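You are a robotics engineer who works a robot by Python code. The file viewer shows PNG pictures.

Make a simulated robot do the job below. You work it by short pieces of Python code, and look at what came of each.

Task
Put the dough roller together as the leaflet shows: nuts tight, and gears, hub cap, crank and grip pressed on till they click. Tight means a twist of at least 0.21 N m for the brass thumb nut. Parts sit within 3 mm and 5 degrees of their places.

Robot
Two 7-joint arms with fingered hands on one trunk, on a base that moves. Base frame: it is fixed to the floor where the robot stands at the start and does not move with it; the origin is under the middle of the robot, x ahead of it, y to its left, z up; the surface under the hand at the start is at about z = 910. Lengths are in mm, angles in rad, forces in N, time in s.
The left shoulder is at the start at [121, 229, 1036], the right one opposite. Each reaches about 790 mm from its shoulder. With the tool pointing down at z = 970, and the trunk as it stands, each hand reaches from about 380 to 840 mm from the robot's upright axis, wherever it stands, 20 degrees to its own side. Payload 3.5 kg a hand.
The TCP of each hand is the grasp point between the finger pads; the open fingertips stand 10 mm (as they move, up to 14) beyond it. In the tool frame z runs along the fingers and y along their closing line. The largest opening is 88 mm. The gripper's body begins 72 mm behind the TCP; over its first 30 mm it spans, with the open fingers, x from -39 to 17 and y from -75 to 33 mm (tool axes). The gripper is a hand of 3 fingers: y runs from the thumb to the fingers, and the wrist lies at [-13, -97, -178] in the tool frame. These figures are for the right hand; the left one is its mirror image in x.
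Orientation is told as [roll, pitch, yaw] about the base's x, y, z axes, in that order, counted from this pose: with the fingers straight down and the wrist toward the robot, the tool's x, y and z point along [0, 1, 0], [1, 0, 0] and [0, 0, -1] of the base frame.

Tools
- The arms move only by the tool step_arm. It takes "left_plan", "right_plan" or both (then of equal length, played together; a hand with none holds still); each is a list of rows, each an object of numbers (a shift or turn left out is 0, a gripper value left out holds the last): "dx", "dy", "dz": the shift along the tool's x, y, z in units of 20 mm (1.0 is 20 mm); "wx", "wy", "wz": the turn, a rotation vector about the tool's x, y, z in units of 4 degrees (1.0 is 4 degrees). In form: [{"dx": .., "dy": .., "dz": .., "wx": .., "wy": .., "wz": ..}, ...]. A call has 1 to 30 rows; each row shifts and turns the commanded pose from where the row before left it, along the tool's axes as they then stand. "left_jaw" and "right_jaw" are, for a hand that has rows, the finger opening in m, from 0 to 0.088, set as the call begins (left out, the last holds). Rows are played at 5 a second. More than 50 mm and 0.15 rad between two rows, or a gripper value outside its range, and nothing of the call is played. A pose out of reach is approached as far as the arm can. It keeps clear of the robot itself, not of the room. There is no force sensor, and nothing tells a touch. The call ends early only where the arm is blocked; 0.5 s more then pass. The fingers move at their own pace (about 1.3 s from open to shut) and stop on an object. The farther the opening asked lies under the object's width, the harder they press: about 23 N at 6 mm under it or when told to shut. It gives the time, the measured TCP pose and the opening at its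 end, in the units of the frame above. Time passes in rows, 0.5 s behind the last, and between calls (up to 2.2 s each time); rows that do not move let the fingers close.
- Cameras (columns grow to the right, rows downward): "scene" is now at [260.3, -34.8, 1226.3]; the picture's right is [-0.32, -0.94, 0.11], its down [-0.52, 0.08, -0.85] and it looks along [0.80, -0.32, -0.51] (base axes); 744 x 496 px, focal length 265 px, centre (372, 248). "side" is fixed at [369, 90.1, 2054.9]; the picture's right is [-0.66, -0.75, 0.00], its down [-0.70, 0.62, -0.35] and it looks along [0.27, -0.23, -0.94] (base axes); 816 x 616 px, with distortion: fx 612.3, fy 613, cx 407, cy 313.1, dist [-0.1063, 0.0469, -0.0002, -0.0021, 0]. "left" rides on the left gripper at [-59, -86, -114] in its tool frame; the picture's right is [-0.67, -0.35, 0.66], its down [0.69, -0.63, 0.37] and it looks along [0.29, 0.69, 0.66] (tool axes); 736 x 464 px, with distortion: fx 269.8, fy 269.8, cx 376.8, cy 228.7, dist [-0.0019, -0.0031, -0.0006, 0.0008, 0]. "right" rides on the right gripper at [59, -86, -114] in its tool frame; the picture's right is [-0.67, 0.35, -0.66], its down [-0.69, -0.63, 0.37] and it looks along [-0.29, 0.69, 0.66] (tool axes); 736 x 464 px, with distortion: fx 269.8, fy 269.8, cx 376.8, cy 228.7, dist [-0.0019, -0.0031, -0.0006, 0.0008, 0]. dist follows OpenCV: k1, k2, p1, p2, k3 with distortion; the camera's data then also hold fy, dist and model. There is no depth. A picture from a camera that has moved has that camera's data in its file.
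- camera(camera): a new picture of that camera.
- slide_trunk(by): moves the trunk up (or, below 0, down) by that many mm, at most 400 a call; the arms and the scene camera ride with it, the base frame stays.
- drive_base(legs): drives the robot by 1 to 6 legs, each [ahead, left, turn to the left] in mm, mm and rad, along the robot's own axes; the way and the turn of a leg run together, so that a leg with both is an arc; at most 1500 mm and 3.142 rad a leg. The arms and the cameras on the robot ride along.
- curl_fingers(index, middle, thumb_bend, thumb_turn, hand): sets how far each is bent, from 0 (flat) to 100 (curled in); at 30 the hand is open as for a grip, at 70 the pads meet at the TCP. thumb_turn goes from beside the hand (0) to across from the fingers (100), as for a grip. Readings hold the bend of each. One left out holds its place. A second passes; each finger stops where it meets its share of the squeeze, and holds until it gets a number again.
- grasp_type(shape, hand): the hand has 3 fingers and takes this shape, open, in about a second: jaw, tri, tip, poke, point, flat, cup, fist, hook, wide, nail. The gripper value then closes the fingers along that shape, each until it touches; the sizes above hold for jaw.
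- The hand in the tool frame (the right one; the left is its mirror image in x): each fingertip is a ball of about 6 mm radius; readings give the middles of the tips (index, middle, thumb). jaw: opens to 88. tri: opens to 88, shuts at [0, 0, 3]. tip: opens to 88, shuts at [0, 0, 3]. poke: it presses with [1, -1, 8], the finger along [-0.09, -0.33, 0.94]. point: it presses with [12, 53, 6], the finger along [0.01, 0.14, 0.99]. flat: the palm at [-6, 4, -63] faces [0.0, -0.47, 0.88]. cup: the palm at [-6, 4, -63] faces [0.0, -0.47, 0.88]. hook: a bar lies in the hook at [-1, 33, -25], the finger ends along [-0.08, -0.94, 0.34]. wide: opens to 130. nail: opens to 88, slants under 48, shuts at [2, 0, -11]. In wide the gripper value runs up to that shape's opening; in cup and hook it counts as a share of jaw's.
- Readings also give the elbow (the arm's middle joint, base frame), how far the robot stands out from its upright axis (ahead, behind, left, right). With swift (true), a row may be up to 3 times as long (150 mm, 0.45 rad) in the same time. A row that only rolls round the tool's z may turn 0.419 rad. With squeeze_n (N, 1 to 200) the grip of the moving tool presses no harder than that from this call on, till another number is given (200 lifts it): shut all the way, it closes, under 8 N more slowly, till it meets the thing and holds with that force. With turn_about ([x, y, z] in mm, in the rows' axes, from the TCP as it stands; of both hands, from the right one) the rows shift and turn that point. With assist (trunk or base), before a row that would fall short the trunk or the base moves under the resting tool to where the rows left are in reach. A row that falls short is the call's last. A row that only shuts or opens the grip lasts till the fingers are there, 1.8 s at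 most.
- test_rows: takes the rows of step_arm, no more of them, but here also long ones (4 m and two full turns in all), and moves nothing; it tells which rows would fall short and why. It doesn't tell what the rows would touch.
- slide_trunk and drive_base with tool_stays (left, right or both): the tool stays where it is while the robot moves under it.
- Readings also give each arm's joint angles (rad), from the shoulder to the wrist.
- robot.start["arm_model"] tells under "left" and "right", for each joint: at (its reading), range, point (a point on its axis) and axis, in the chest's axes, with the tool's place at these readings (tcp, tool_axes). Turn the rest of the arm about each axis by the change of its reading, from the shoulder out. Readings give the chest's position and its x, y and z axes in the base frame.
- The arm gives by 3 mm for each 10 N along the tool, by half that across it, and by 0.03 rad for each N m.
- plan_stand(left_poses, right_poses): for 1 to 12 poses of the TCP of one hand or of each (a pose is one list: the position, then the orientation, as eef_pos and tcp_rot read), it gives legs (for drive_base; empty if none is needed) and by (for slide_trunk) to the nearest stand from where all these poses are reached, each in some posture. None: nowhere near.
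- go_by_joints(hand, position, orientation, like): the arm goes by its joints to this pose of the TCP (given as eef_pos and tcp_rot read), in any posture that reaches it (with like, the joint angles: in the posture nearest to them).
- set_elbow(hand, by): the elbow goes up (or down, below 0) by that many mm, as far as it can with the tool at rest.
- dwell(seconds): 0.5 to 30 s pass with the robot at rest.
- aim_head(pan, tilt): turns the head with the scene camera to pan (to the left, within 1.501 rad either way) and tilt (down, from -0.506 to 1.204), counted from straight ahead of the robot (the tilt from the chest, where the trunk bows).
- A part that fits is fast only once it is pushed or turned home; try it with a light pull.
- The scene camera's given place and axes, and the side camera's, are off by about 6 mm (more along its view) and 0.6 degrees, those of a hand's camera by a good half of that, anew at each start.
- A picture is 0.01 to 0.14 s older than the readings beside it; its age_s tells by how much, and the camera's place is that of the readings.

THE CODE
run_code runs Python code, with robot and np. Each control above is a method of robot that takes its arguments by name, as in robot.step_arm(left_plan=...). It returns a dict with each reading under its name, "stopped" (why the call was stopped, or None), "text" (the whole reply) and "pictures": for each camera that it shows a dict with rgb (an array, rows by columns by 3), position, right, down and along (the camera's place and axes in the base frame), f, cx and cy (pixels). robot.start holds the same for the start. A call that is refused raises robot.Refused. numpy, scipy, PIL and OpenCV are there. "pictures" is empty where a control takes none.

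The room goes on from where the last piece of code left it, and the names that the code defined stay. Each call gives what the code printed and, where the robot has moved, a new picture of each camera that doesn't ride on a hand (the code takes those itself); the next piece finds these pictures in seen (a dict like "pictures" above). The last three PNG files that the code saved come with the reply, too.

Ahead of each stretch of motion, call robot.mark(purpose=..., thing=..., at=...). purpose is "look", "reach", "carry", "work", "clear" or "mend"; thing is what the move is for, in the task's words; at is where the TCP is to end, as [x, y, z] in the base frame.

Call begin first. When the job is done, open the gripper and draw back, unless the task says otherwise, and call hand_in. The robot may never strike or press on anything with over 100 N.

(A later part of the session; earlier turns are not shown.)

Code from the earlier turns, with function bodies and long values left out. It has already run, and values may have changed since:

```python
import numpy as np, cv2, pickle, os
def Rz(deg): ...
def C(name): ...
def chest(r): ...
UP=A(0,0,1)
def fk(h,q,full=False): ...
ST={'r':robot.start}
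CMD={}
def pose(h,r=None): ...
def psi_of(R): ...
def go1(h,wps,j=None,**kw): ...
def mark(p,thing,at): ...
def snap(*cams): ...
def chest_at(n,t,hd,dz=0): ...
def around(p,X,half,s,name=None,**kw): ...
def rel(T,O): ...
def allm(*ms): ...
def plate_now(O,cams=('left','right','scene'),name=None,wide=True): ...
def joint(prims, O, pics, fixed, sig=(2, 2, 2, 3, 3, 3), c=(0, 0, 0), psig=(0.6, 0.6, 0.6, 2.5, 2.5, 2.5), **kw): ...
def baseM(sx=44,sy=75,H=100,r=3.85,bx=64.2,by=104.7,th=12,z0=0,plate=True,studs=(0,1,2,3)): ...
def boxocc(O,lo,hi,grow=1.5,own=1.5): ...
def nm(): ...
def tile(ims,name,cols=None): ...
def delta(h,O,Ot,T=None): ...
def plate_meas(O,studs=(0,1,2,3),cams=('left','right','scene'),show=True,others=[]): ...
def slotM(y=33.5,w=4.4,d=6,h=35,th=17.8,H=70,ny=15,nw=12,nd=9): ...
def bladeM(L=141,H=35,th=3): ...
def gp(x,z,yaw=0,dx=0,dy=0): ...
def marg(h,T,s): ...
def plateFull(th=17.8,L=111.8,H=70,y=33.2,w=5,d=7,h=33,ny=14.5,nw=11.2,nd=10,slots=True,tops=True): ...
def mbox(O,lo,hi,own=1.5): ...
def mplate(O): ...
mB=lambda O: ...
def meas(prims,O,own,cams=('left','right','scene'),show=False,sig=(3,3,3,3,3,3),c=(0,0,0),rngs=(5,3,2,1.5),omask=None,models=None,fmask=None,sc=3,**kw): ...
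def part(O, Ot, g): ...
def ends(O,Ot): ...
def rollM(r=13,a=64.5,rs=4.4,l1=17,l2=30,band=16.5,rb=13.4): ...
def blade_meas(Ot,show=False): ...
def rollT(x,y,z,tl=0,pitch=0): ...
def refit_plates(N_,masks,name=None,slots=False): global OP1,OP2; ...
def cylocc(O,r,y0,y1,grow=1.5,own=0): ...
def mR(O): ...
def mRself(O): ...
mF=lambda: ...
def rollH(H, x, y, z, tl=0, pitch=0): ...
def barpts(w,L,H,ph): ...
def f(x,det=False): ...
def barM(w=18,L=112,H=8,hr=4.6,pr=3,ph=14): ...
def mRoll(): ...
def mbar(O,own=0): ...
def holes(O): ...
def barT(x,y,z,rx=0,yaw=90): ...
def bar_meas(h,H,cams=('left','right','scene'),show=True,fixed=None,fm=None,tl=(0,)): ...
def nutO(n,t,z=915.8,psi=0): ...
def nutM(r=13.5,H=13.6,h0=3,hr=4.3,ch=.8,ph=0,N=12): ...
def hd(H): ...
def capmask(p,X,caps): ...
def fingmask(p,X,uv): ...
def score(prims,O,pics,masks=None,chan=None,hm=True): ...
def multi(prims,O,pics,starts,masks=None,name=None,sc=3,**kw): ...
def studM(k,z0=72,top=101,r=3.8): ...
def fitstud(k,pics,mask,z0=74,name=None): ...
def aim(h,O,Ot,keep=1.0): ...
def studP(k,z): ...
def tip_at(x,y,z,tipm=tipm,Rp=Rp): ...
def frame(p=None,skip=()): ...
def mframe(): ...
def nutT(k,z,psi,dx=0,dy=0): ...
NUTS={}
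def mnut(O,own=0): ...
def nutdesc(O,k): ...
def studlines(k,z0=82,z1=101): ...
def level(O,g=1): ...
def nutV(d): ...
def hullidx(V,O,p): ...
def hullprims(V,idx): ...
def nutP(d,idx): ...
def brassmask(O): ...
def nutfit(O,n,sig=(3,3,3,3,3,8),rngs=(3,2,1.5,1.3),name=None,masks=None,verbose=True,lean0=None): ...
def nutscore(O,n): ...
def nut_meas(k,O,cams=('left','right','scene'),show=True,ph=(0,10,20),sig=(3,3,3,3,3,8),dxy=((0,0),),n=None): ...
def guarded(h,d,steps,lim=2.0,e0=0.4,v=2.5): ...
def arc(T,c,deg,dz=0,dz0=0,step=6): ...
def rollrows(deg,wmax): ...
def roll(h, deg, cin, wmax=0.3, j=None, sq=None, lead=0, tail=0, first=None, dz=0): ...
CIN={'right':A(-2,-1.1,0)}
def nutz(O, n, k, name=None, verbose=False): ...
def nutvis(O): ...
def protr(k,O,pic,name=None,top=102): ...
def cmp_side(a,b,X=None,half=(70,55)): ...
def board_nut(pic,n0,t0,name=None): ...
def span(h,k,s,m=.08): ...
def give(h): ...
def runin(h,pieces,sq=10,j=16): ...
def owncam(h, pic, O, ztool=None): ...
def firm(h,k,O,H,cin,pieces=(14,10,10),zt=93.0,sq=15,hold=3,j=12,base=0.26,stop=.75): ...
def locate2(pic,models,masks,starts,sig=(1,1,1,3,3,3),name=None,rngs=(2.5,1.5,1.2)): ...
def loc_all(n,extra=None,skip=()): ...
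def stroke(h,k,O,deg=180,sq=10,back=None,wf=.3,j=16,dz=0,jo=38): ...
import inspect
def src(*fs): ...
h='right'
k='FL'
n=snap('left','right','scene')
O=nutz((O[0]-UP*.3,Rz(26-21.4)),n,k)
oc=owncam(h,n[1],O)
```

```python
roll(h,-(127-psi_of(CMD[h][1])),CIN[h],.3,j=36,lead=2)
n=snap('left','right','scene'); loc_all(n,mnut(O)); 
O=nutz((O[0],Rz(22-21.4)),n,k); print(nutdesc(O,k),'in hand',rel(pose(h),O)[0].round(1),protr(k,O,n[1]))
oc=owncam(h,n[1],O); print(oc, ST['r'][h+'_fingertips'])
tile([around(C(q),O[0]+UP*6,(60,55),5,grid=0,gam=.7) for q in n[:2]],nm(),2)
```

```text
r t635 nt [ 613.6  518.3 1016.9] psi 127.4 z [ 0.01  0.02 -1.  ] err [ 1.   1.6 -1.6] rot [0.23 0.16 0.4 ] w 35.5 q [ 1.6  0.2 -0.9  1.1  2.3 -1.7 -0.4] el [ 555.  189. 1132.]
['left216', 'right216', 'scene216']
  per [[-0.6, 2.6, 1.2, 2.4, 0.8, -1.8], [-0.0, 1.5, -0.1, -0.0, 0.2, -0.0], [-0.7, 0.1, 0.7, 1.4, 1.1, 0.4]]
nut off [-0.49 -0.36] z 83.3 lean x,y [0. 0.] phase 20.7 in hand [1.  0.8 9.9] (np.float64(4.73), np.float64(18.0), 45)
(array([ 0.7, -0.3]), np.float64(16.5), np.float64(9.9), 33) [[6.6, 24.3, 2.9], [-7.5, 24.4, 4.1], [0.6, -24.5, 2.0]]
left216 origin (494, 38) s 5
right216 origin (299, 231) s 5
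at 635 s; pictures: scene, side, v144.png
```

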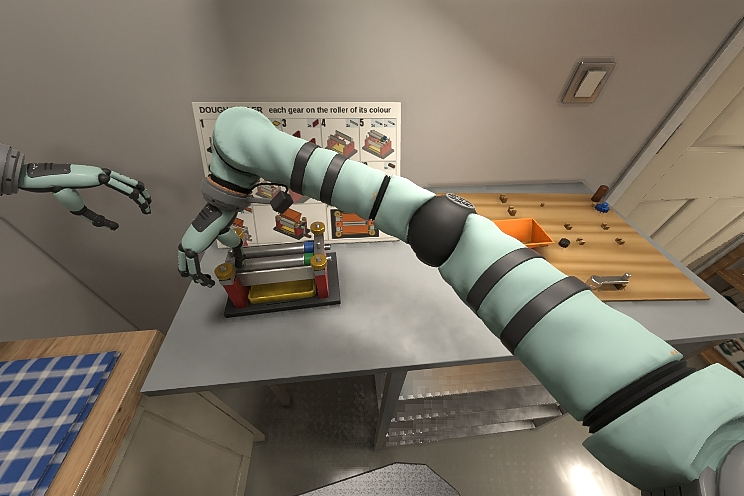

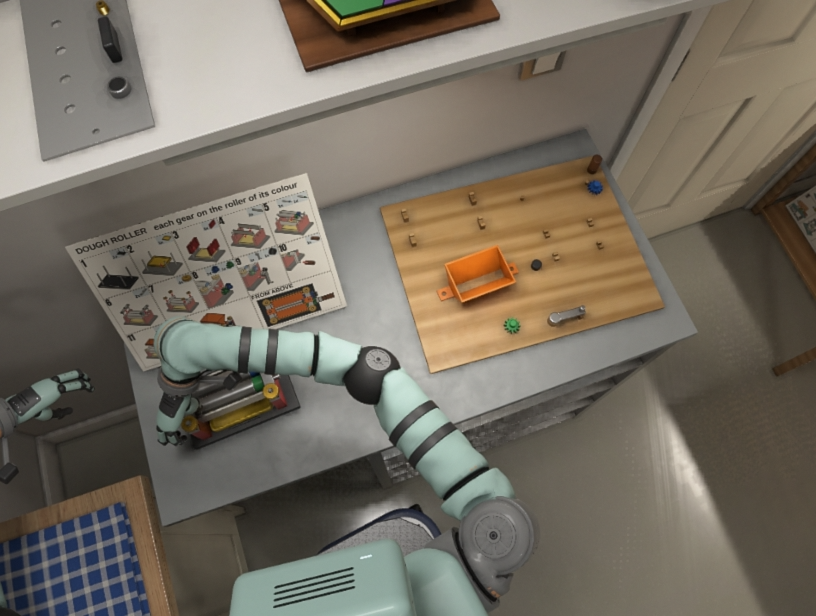

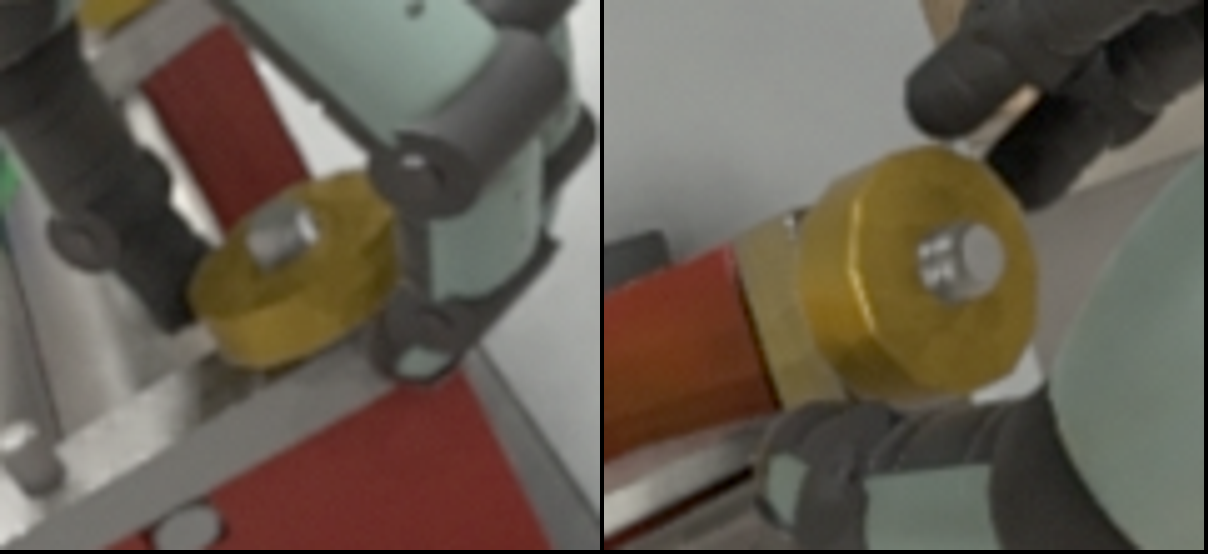

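```python
firm(h,k,O,oc[0],(-1.2,-1),pieces=(18,9),zt=92.7,sq=20,base=.38,stop=.55)
```

```text
r t637 nt [ 613.4  517.6 1017.3] psi 127.4 z [ 0.01  0.01 -1.  ] err [ 2.6  1.4 -0.7] rot [ 0.02 -0.22  0.4 ] w 13.6 q [ 1.6  0.2 -0.9  1.1  2.3 -1.7 -0.4] el [ 554.  190. 1132.]
[[6.7, 11.4, 3.5], [-8.3, 10.7, 2.3], [-0.5, -15.2, 2.3]]
['right217']
(array([-0.4,  0.5]), np.float64(24.1), np.float64(10.3), 19)
r t638 nt [ 612.   517.1 1017.7] psi 109.4 z [ 0.01  0.01 -1.  ] err [ 1.1  0.4 -0.3] rot [ 0.03 -0.15  0.4 ] w 12.6 q [ 1.6  0.3 -0.9  1.3  2.1 -1.5 -0.1] el [ 562.  160. 1130.]
['right218']
   tips [[6.7, 11.4, 3.5], [-7.5, 13.6, 2.8], [-3.8, -17.9, 2.2]] wrist give 0.02 deg side [ 1.7 -0.5 -0.4] spread 3.7 (array([-0. , -1.6]), np.float64(11.8), np.float64(10.7), 25) (np.float64(9.33), np.float64(16.2), 31)
r t639 nt [ 611.8  517.3 1016.9] psi 100.6 z [ 0.01  0.01 -1.  ] err [ 0.8  0.4 -1.1] rot [-0.31 -0.09  0.64] w 12.4 q [ 1.6  0.4 -1.   1.4  2.  -1.4  0.1] el [ 564.  152. 1133.]
['right219']
   tips [[6.9, 9.9, 2.4], [-7.3, 13.0, 3.3], [-5.5, -19.8, 2.9]] wrist give 0.26 deg side [ 2.  -0.7  0.4] spread 5.6 (array([-1.8, -0.4]), np.float64(21.6), np.float64(9.9), 27) (np.float64(5.19), np.float64(14.6), 40)
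right217 origin (313, 240) s 5.5
right218 origin (317, 241) s 5.5
right219 origin (314, 241) s 5.5
at 639 s; pictures: scene, side, v145.png
```

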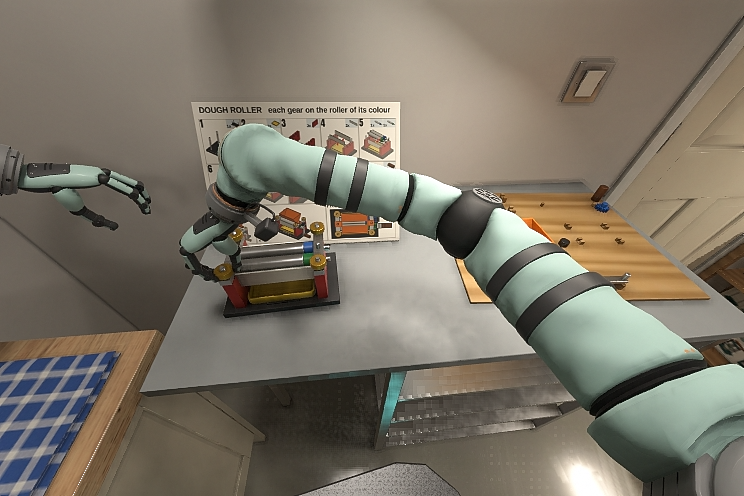

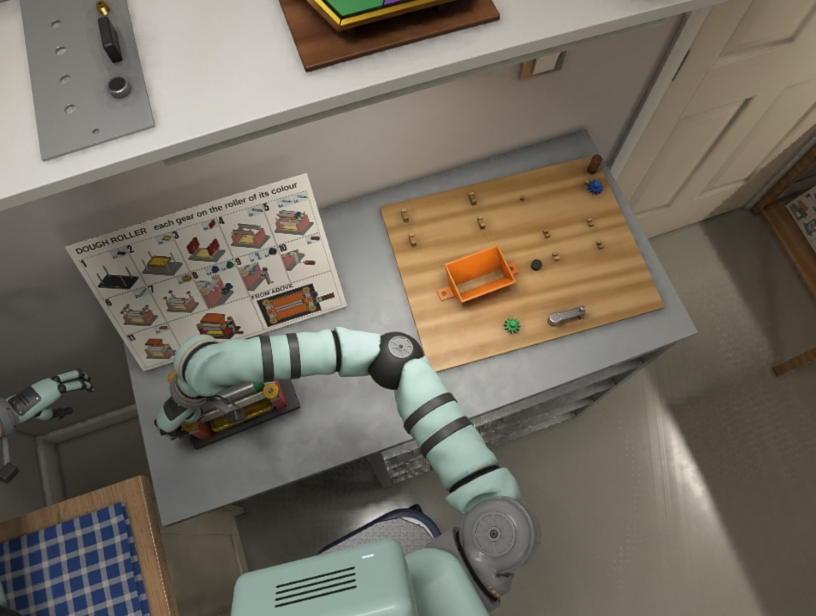

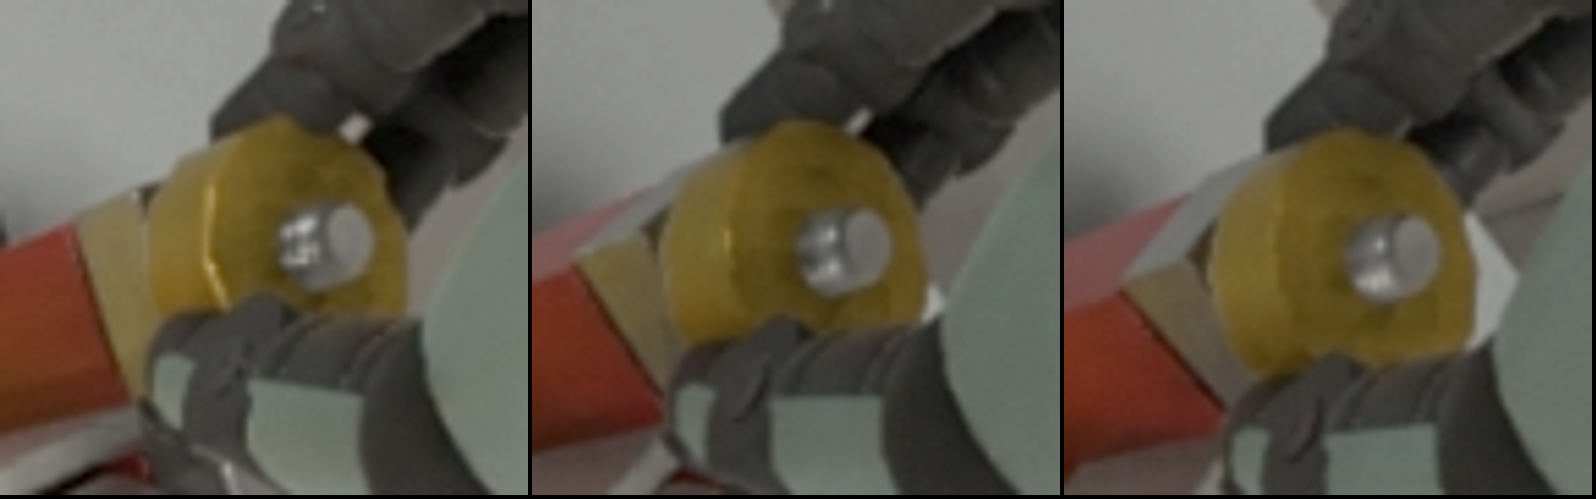

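```python
roll(h,8,CIN[h],.12,sq=18); print(ST['r'][h+'_fingertips'])
n=snap(h,'left'); print(owncam(h,n[0],O),protr(k,O,n[0]))
tile([around(C(q),O[0]+UP*6,(48,45),5.5,grid=0,gam=.7) for q in n],nm(),2)
```

```text
r t640 nt [ 611.4  519.1 1016.5] psi 92.4 z [ 0.01  0.01 -1.  ] err [ 0.2  2.  -1.5] rot [-0.18 -0.14  0.39] w 11.9 q [ 1.6  0.4 -1.   1.4  1.9 -1.4  0.2] el [ 565.  143. 1137.]
[[7.5, 10.9, 3.8], [-7.6, 14.5, 4.8], [-1.7, -18.1, 3.1]]
['right220', 'left220']
(array([-3.8, -2. ]), np.float64(18.1), np.float64(9.5), 26) (np.float64(5.57), np.float64(17.9), 41)
right220 origin (312, 240) s 5.5
left220 origin (510, 47) s 5.5
at 640 s; pictures: scene, side, v146.png
```

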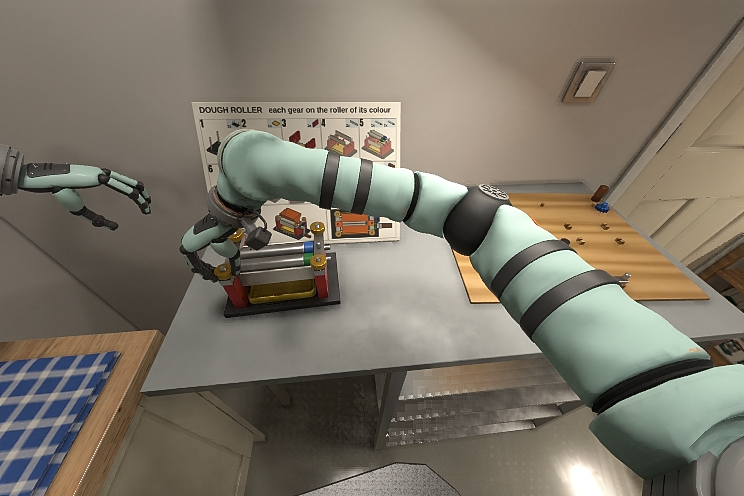

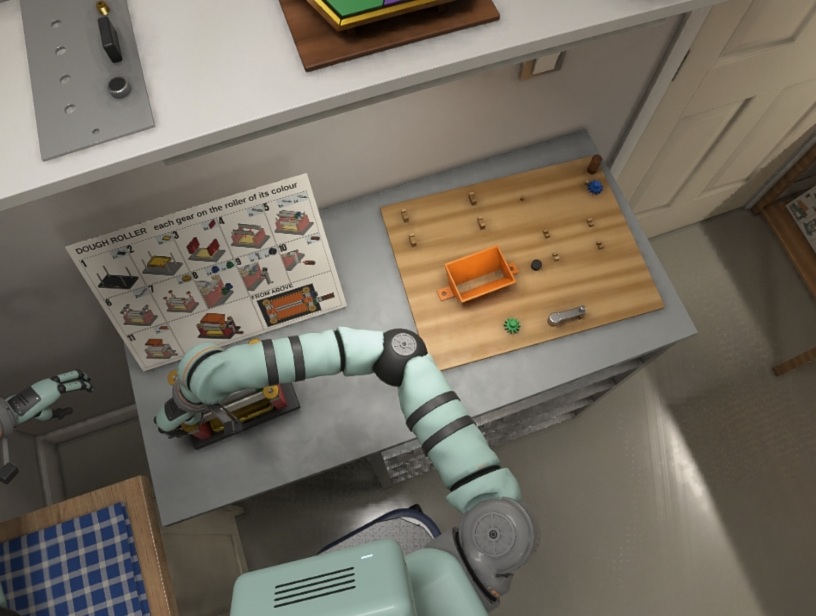

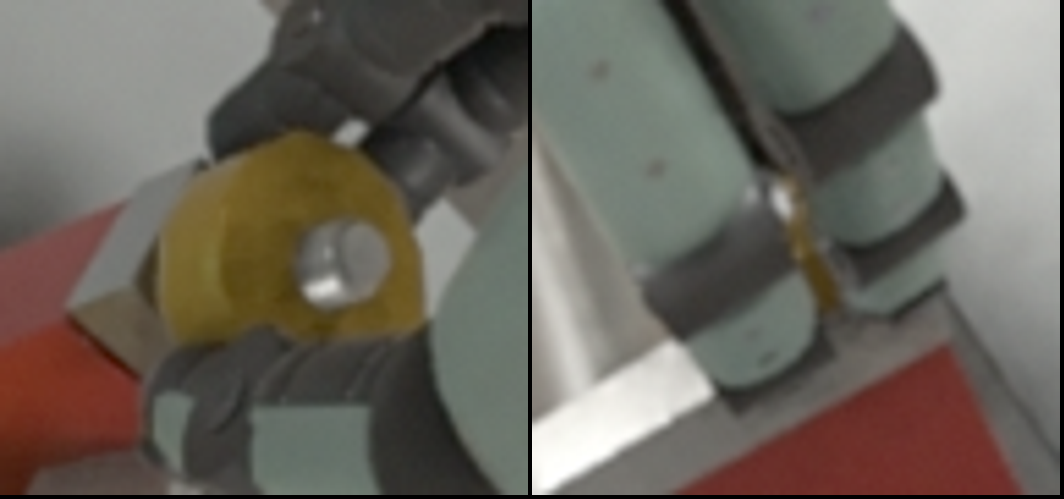

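```python
roll(h,-(130-psi_of(CMD[h][1])),CIN[h],.3,j=36,lead=2)
n=snap('left','right','scene'); loc_all(n,mnut(O)); 
O=nutz((O[0],Rz(17-21.4)),n,k); print(nutdesc(O,k),'in hand',rel(pose(h),O)[0].round(1),protr(k,O,n[1]))
oc=owncam(h,n[1],O); print(oc, ST['r'][h+'_fingertips'])
firm(h,k,O,oc[0],(-1.0,-1),pieces=(15,7,7,6),zt=93.3,sq=17.5,j=10,base=.35,stop=.6)
```

```text
r t643 nt [ 611.3  518.7 1016.5] psi 130.4 z [ 0.01  0.02 -1.  ] err [ 0.4  2.6 -1.5] rot [ 0.27 -0.15  0.38] w 35.3 q [ 1.6  0.2 -0.9  1.   2.4 -1.8 -0.5] el [ 554.  193. 1132.]
['left221', 'right221', 'scene221']
  per [[-0.2, 2.5, 1.2, 2.1, 0.6, -2.9], [-1.3, 0.9, -0.2, 0.3, 2.8, 0.6], [-0.7, 0.0, 0.7, 1.8, 1.3, -0.4]]
nut off [-0.38 -0.7 ] z 83.2 lean x,y [0. 0.] phase 17.4 in hand [-0.4 -1.2  9.6] (np.float64(4.66), np.float64(20.7), 45)
(array([-2.4, -2. ]), np.float64(20.2), np.float64(9.6), 30) [[8.1, 23.5, 2.5], [-8.3, 23.4, 3.2], [0.0, -25.1, 2.7]]
r t644 nt [ 614.2  516.4 1014.7] psi 130.4 z [ 0.01  0.02 -1.  ] err [ 1.8  0.2 -3.8] rot [ 0.11 -0.14  0.38] w 21.6 q [ 1.6  0.2 -0.9  1.   2.4 -1.8 -0.5] el [ 555.  194. 1134.]
[[6.6, 15.1, 1.5], [-7.8, 16.0, 2.6], [0.8, -17.2, 2.2]]
['right222']
(array([-0.7,  1.2]), np.float64(18.2), np.float64(7.8), 28)
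r t646 nt [ 613.   516.6 1016.8] psi 115.3 z [ 0.01  0.01 -1.  ] err [ 0.5 -0.  -1.7] rot [0.01 0.15 0.31] w 16.3 q [ 1.6  0.3 -0.9  1.2  2.2 -1.6 -0.2] el [ 559.  166. 1128.]
['right223']
   tips [[7.4, 11.1, 2.7], [-7.4, 12.5, 2.1], [-2.3, -13.5, 1.5]] wrist give -0.04 deg side [ 1.3  0.4 -2.1] spread 3.7 (array([-1.6,  0.9]), np.float64(16.4), np.float64(9.9), 16) (np.float64(4.91), np.float64(10.2), 30)
r t647 nt [ 612.5  516.8 1016.8] psi 108.5 z [ 0.02  0.01 -1.  ] err [-0.1  0.  -1.7] rot [-0.05 -0.31  0.49] w 15.2 q [ 1.6  0.3 -1.   1.3  2.1 -1.5 -0.1] el [ 562.  161. 1130.]
['right224']
   tips [[7.4, 11.1, 2.7], [-7.2, 11.7, 2.7], [-4.2, -14.6, 1.4]] wrist give 0.14 deg side [ 1.8  0.5 -2.1] spread 5.7 (array([-1.7,  0.6]), np.float64(12.7), np.float64(9.9), 21) (np.float64(5.58), np.float64(16.2), 34)
r t648 nt [ 613.9  517.3 1016.5] psi 101.3 z [ 0.02  0.02 -1.  ] err [ 1.2  0.4 -2. ] rot [ 0.05 -0.36  0.27] w 14.1 q [ 1.6  0.4 -1.   1.4  2.  -1.4  0. ] el [ 565.  152. 1130.]
['right225']
   tips [[8.3, 12.1, 1.8], [-8.3, 9.1, 1.5], [-3.1, -14.2, 2.0]] wrist give -0.08 deg side [ 0.5  0.4 -1.8] spread 4.5 (array([-0.7, -0.1]), np.float64(13.2), np.float64(9.6), 21) (np.float64(5.64), np.float64(14.4), 35)
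r t648 nt [ 613.7  517.4 1016.2] psi 95.4 z [ 0.01  0.01 -1.  ] err [ 1.   0.4 -2.3] rot [0.01 0.14 0.43] w 12.6 q [ 1.6  0.4 -1.   1.4  1.9 -1.4  0.2] el [ 569.  145. 1132.]
['right226']
   tips [[8.2, 10.9, 3.5], [-7.7, 10.0, 2.1], [-4.4, -14.3, 2.6]] wrist give 0.08 deg side [ 0.8  0.3 -1.5] spread 6.1 (array([ 0. , -0.3]), np.float64(10.5), np.float64(9.3), 23) (np.float64(5.18), np.float64(14.0), 32)
right222 origin (315, 237) s 5.5
right223 origin (313, 238) s 5.5
right224 origin (313, 239) s 5.5
right225 origin (310, 236) s 5.5
right226 origin (312, 238) s 5.5
at 648 s; pictures: scene, side, v147.png
```

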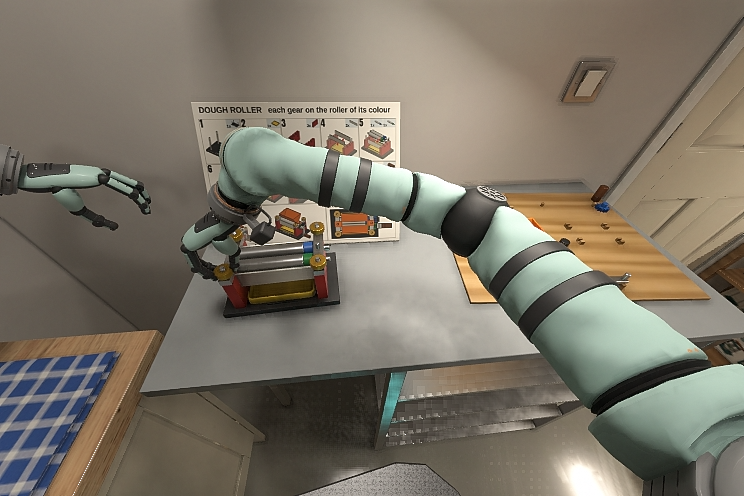

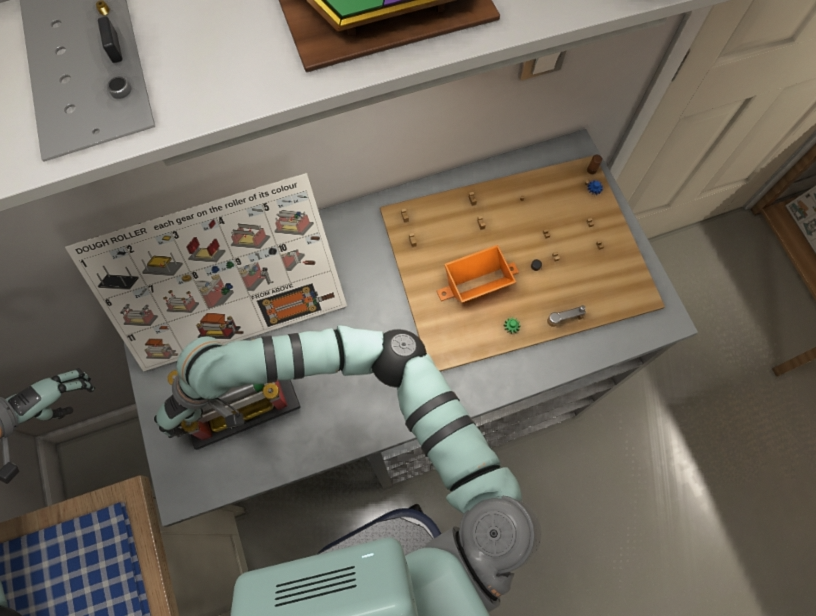

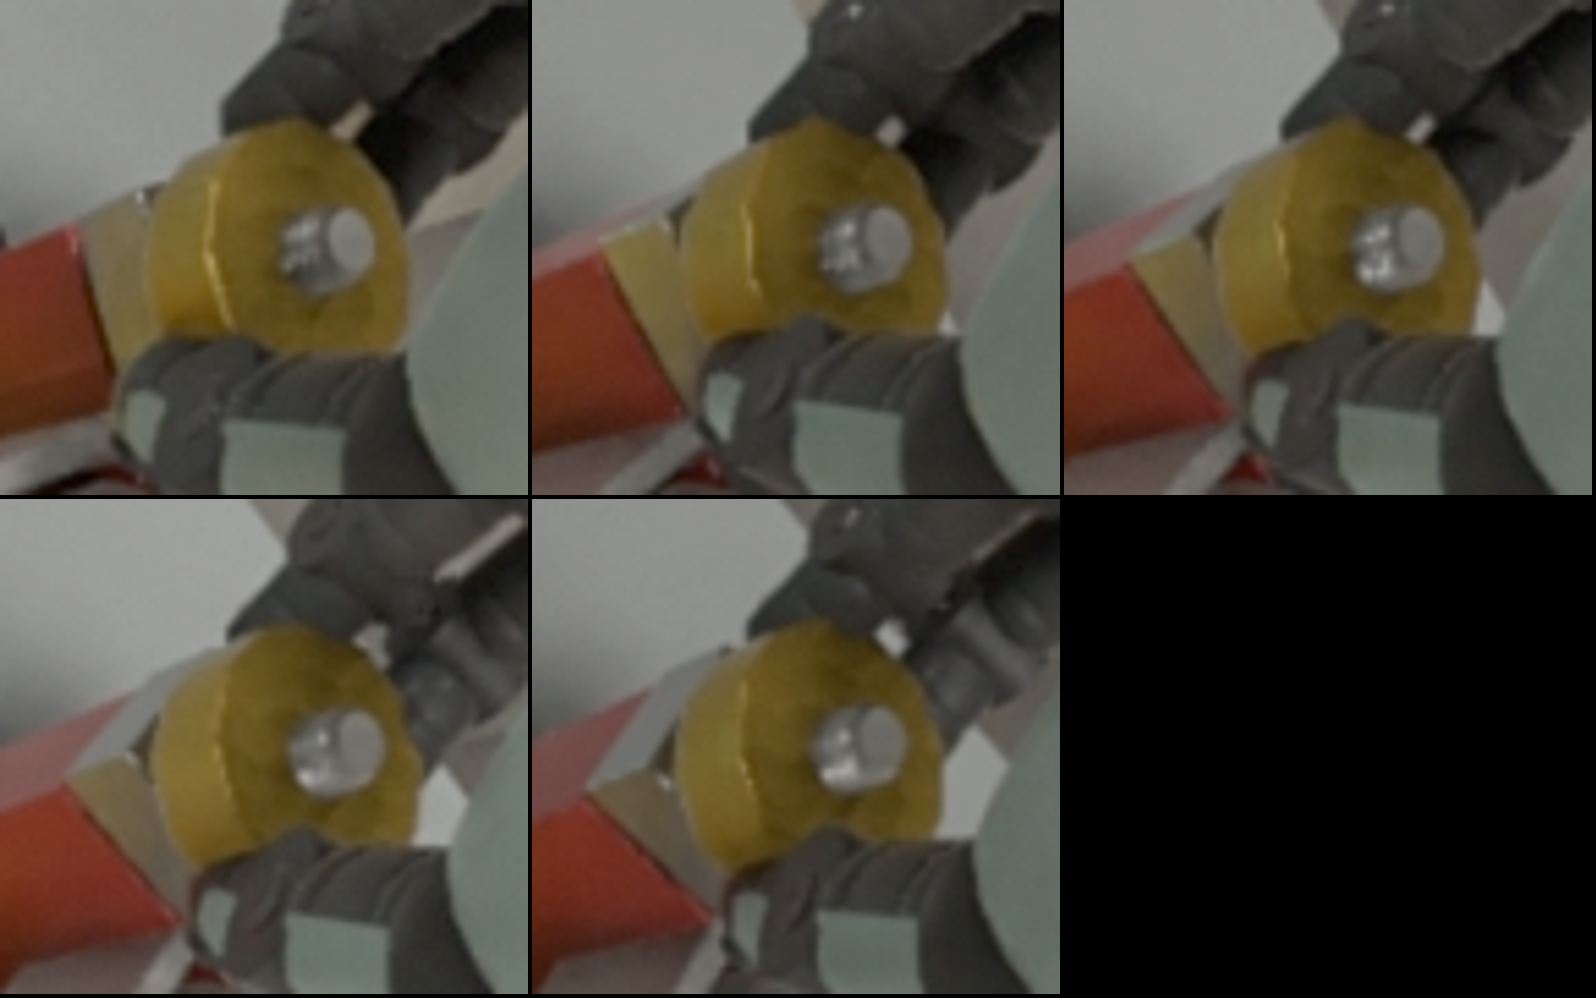

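```python
roll(h,-(130-psi_of(CMD[h][1])),CIN[h],.3,j=36,lead=2,first=(CMD[h][0]+UP*2.5,CMD[h][1]))
n=snap('left','right','scene'); loc_all(n,mnut(O)); 
O=nutz((O[0],Rz(14-21.4)),n,k); print(nutdesc(O,k),'in hand',rel(pose(h),O)[0].round(1),protr(k,O,n[1]))
oc=owncam(h,n[1],O); print(oc, ST['r'][h+'_fingertips'])
from PIL import Image
def up(name,c,w=(40,34),s=9,gam=.7):
    im=C(name)['rgb']; x0,y0=int(c[0]-w[0]),int(c[1]-w[1]); a=im[y0:y0+2*w[1],x0:x0+2*w[0]]
    a=(255*(a/255.)**gam).astype(np.uint8)
    return np.array(Image.fromarray(a).resize((a.shape[1]*s,a.shape[0]*s),Image.BICUBIC))
ims=[up(q,(553,92),(30,26),6) for q in('left208','left210','left216','left221',n[0])]
im2=[up(q,(358,290),(30,26),6) for q in('right208','right210','right216','right221',n[1])]
Image.fromarray(np.vstack([np.hstack(ims),np.hstack(im2)])).save(nm() if nm().endswith('.png') else nm()+'.png')
```

```text
r t650 nt [ 613.4  517.8 1018.5] psi 130.5 z [ 0.01  0.02 -1.  ] err [ 1.   1.6 -2.5] rot [0.26 0.22 0.55] w 35.5 q [ 1.6  0.2 -0.9  1.   2.4 -1.8 -0.5] el [ 551.  195. 1132.]
['left227', 'right227', 'scene227']
  per [[-0.2, 2.6, 1.3, 2.6, 0.3, -3.3], [-0.3, 1.2, -0.6, 0.1, 1.5, 0.5], [-0.6, 0.1, 0.7, 1.9, 1.2, -0.1]]
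nut off [-0.26 -0.53] z 83.3 lean x,y [0. 0.] phase 14.2 in hand [ 0.5  0.9 11.6] (np.float64(4.87), np.float64(16.8), 46)
(array([-0.2,  0.3]), np.float64(15.9), np.float64(11.6), 32) [[6.8, 23.4, 3.3], [-7.5, 22.5, 3.7], [0.2, -25.3, 3.8]]
at 650 s; pictures: scene, side, v149.png
```

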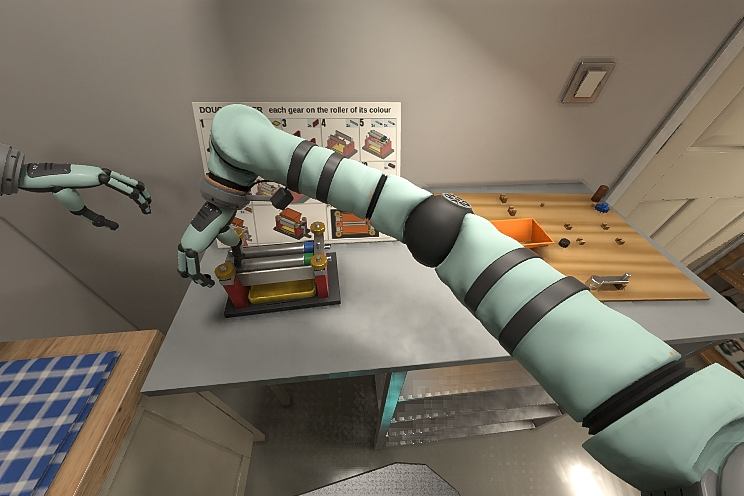

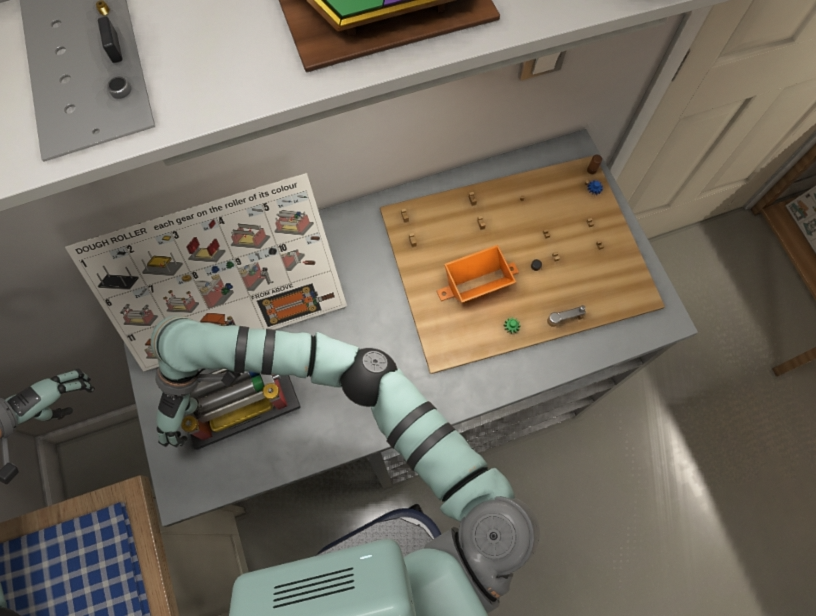

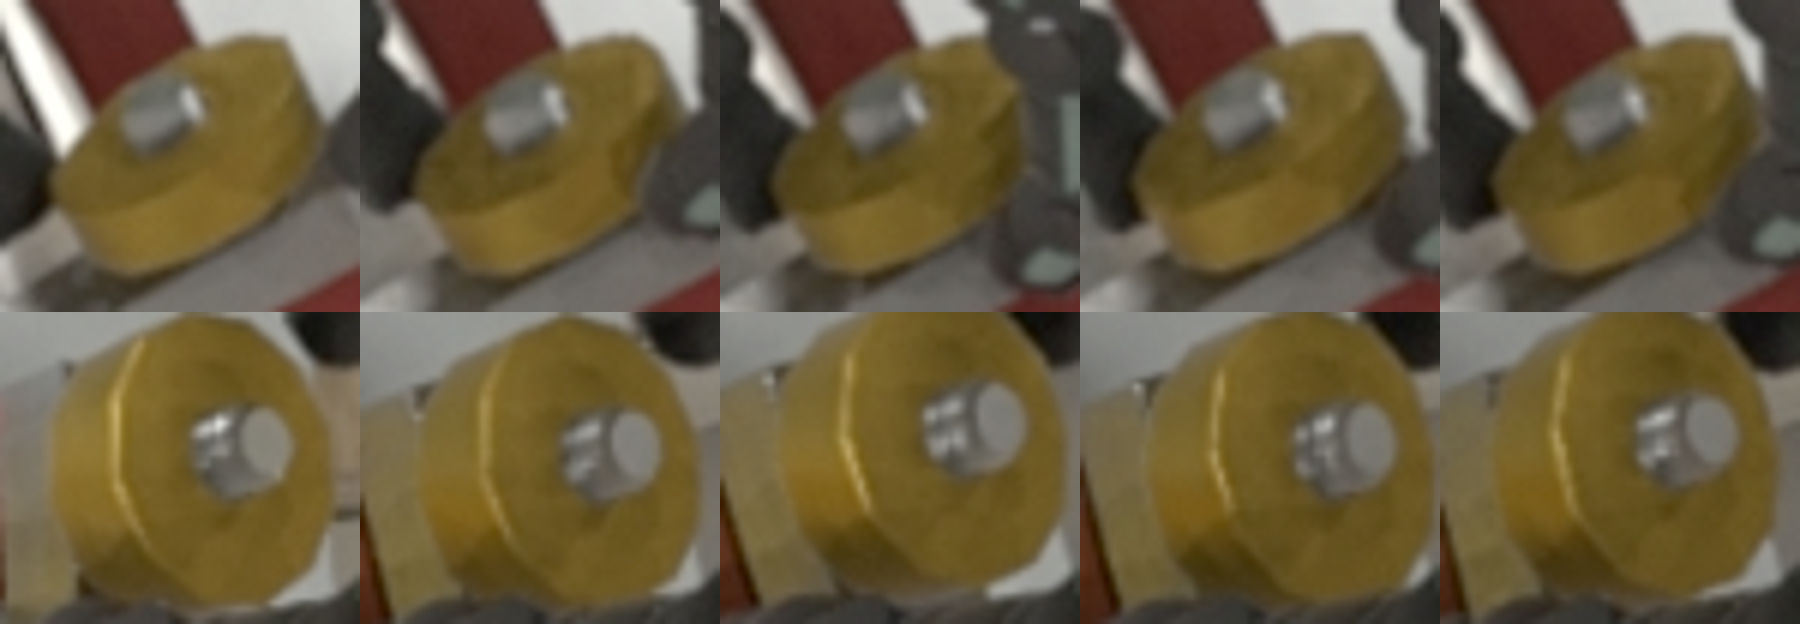

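```python
firm(h,k,O,oc[0],(-1.0,-1),pieces=(20,8,7),zt=95.0,sq=17.5,j=12,base=.4,stop=.55)
```

```text
r t652 nt [ 613.7  517.6 1018.7] psi 130.1 z [ 0.01  0.02 -1.  ] err [ 2.6  1.  -2.5] rot [0.09 0.15 0.15] w 21.1 q [ 1.6  0.2 -0.9  1.   2.4 -1.8 -0.5] el [ 553.  196. 1133.]
[[7.1, 14.5, 2.7], [-6.7, 15.2, 1.8], [-1.1, -18.2, 1.8]]
['right228']
(array([-1.2, -0.1]), np.float64(17.2), np.float64(11.8), 29)
r t653 nt [ 612.   515.8 1018. ] psi 110.6 z [ 0.02  0.02 -1.  ] err [ 0.8 -1.4 -3.2] rot [ 0.11 -0.3   0.61] w 19.7 q [ 1.6  0.3 -0.9  1.3  2.1 -1.5 -0.2] el [ 562.  163. 1131.]
['right229']
   tips [[7.8, 13.8, 3.2], [-6.7, 15.2, 1.8], [-5.3, -17.1, 1.8]] wrist give 0.21 deg side [ 2.6 -1.6  0.7] spread 4.5 (array([-1.7,  0.4]), np.float64(10.4), np.float64(11.1), 29) (np.float64(5.19), np.float64(12.1), 39)
r t654 nt [ 615.1  516.7 1018.5] psi 102.8 z [ 0.01  0.01 -1.  ] err [ 3.7 -0.6 -2.7] rot [ 0.03 -0.17  0.82] w 20.0 q [ 1.6  0.4 -1.   1.3  2.  -1.4 -0. ] el [ 565.  151. 1134.]
['right230']
   tips [[8.2, 15.3, 3.3], [-6.7, 15.2, 1.8], [-3.0, -18.1, 1.8]] wrist give 0.42 deg side [-0.7 -1.7  0.2] spread 2.4 (array([1.8, 0.3]), np.float64(8.7), np.float64(11.6), 32) (np.float64(5.17), np.float64(16.3), 44)
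r t655 nt [ 615.5  516.3 1018.2] psi 95.7 z [ 0.02  0.01 -1.  ] err [ 4.  -1.2 -3. ] rot [-0.17 -0.46  0.71] w 20.3 q [ 1.6  0.4 -1.   1.4  1.9 -1.4  0.1] el [ 564.  144. 1141.]
['right231']
   tips [[8.4, 15.5, 1.4], [-7.8, 12.7, 2.2], [-2.1, -17.9, 1.6]] wrist give 0.31 deg side [-1.2 -2.3  0.5] spread 1.1 (array([2.2, 0.2]), np.float64(15.5), np.float64(11.3), 32) (np.float64(5.21), np.float64(16.9), 44)
right228 origin (310, 237) s 5.5
right229 origin (313, 240) s 5.5
right230 origin (311, 238) s 5.5
right231 origin (310, 237) s 5.5
at 655 s; pictures: scene, side, v150.png
```

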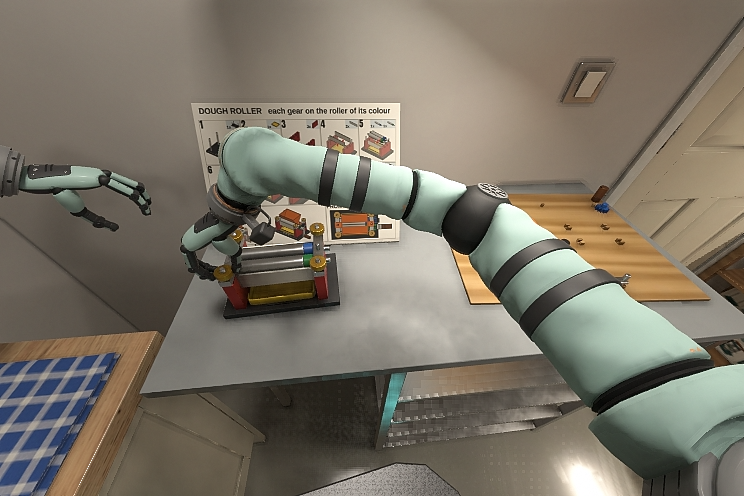

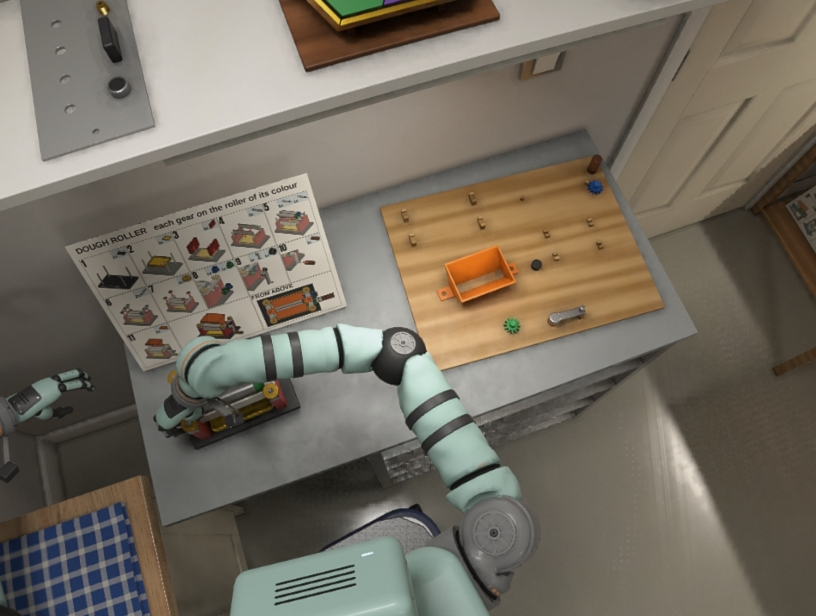

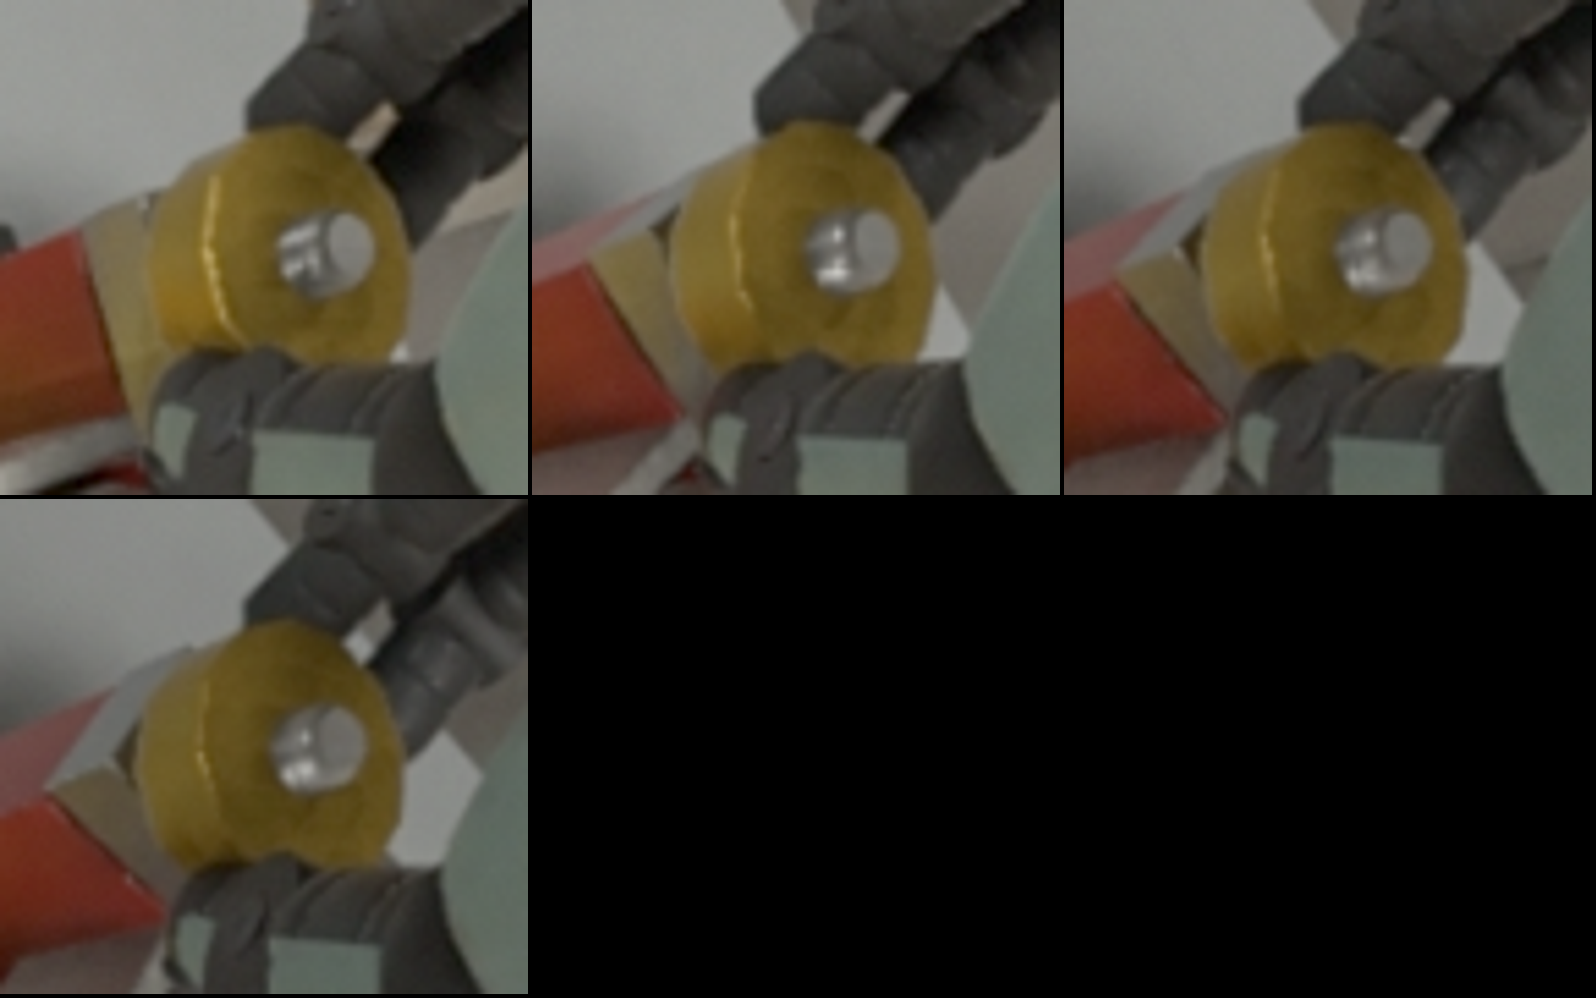

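```python
NUTS['FL']=O
P,R=CMD[h]
mark('clear','brass thumb nut',P+UP*45)
go1(h,[(P,R)],38,hold=2)
go1(h,[(P+UP*45,R)],v=14)
n=snap('left','right','scene'); loc_all(n,mnut(O)); O=nutz((O[0],Rz(14-21.4)),n,k); print(nutdesc(O,k)); NUTS['FL']=O
```

```text
r t657 nt [ 610.2  518.9 1019.9] psi 95.5 z [ 0.01  0.01 -1.  ] err [-1.2  1.5 -1.3] rot [-0.08 -0.22  0.48] w 37.7 q [ 1.6  0.4 -1.   1.4  1.9 -1.4  0.2] el [ 564.  144. 1141.]
r t658 nt [ 610.8  516.8 1064.3] psi 95.5 z [ 0.01  0.01 -1.  ] err [-0.6 -0.6 -1.9] rot [-0.08 -0.22  0.48] w 37.7 q [ 1.7  0.4 -1.   1.4  2.  -1.4  0.2] el [ 566.  152. 1167.]
['left232', 'right232', 'scene232']
Traceback (most recent call last):
  File "code207", line 6, in <module>
    n=snap('left','right','scene'); loc_all(n,mnut(O)); O=nutz((O[0],Rz(14-21.4)),n,k); print(nutdesc(O,k)); NUTS['FL']=O
                                    ~~~~~~~^^^^^^^^^^^
  File "code171", line 7, in loc_all
    else: locate2(q,md,ms,ST5)
          ~~~~~~~^^^^^^^^^^^^^
  File "code170", line 7, in locate2
    x=efit(fn,np.r_[s0,0,0,0],np.full(6,50.),[p],rngs=rngs,thr=5,masks=masks,verbose=False,extra=lambda y:y/A(sig))
ValueError: need at least one array to concatenate
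at 658 s; pictures: scene, side
```

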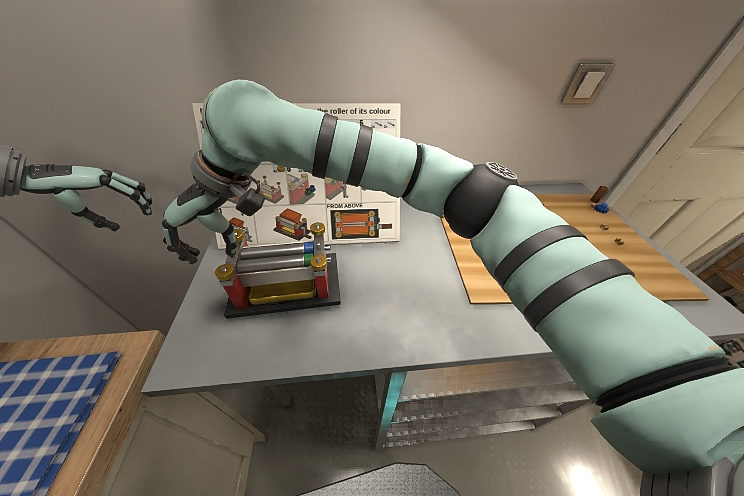

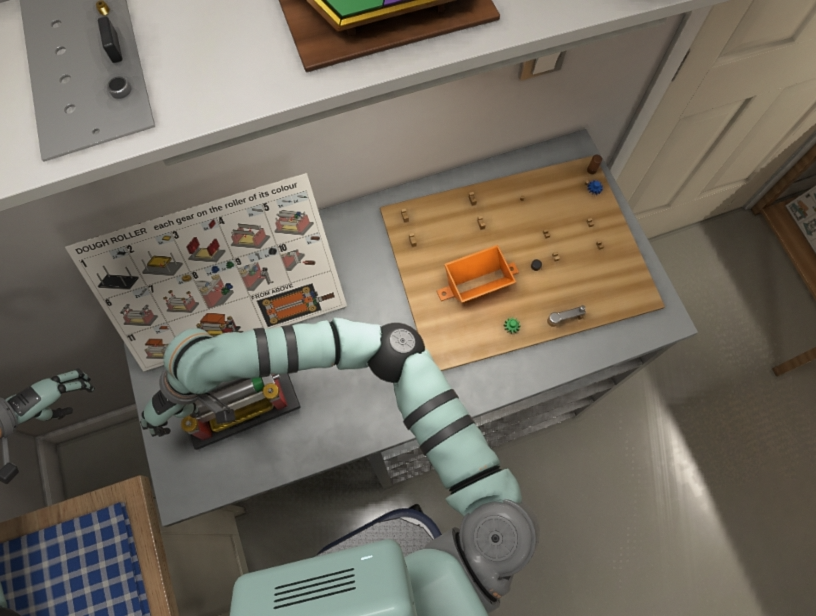

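```python
st=C('right231')['st']; print({k_:v for k_,v in st.items() if k_ not in('pictures','text')})
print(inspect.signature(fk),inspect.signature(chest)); print(C('right231').keys())
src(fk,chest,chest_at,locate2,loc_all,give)
```

```text
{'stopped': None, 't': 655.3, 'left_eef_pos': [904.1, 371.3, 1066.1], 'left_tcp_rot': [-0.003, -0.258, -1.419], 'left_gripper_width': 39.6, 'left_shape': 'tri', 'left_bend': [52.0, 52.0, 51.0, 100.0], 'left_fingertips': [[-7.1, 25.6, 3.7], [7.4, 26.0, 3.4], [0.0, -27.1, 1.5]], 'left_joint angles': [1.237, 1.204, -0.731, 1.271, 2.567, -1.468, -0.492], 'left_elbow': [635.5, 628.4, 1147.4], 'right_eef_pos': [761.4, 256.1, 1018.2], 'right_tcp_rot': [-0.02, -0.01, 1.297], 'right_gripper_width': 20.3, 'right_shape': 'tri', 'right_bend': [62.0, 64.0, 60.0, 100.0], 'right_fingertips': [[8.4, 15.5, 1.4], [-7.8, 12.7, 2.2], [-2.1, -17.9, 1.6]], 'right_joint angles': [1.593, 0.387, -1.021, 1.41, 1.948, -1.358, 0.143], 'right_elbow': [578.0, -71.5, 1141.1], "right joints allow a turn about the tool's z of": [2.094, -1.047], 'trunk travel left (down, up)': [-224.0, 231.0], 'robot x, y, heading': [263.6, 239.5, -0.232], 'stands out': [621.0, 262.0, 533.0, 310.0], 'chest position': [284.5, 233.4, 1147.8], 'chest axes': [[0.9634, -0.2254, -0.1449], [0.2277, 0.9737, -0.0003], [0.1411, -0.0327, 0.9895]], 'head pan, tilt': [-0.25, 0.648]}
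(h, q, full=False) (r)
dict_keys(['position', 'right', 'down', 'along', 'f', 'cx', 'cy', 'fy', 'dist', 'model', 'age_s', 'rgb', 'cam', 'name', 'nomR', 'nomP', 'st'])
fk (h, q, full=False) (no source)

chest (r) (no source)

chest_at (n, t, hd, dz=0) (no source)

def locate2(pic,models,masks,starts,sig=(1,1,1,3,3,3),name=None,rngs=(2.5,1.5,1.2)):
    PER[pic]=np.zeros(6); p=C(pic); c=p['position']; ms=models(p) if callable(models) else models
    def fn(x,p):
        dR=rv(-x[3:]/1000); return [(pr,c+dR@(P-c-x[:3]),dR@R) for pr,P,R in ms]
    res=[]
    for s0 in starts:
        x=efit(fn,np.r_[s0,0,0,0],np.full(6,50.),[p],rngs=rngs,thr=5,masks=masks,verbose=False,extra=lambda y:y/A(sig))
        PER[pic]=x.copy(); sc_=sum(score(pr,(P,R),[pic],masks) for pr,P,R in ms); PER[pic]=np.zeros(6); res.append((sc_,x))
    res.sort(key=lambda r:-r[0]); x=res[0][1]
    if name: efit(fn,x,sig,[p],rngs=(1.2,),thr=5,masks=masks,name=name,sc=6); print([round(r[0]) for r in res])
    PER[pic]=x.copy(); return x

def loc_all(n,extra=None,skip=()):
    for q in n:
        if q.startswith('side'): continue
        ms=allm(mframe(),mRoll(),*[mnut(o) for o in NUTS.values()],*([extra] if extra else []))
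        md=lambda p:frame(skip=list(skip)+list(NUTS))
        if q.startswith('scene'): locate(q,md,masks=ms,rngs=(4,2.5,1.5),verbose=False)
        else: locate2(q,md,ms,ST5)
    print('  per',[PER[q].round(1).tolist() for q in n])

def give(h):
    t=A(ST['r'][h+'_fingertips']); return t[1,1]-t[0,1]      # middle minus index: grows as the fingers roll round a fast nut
at 658 s; pictures: none, as the robot has not moved
```

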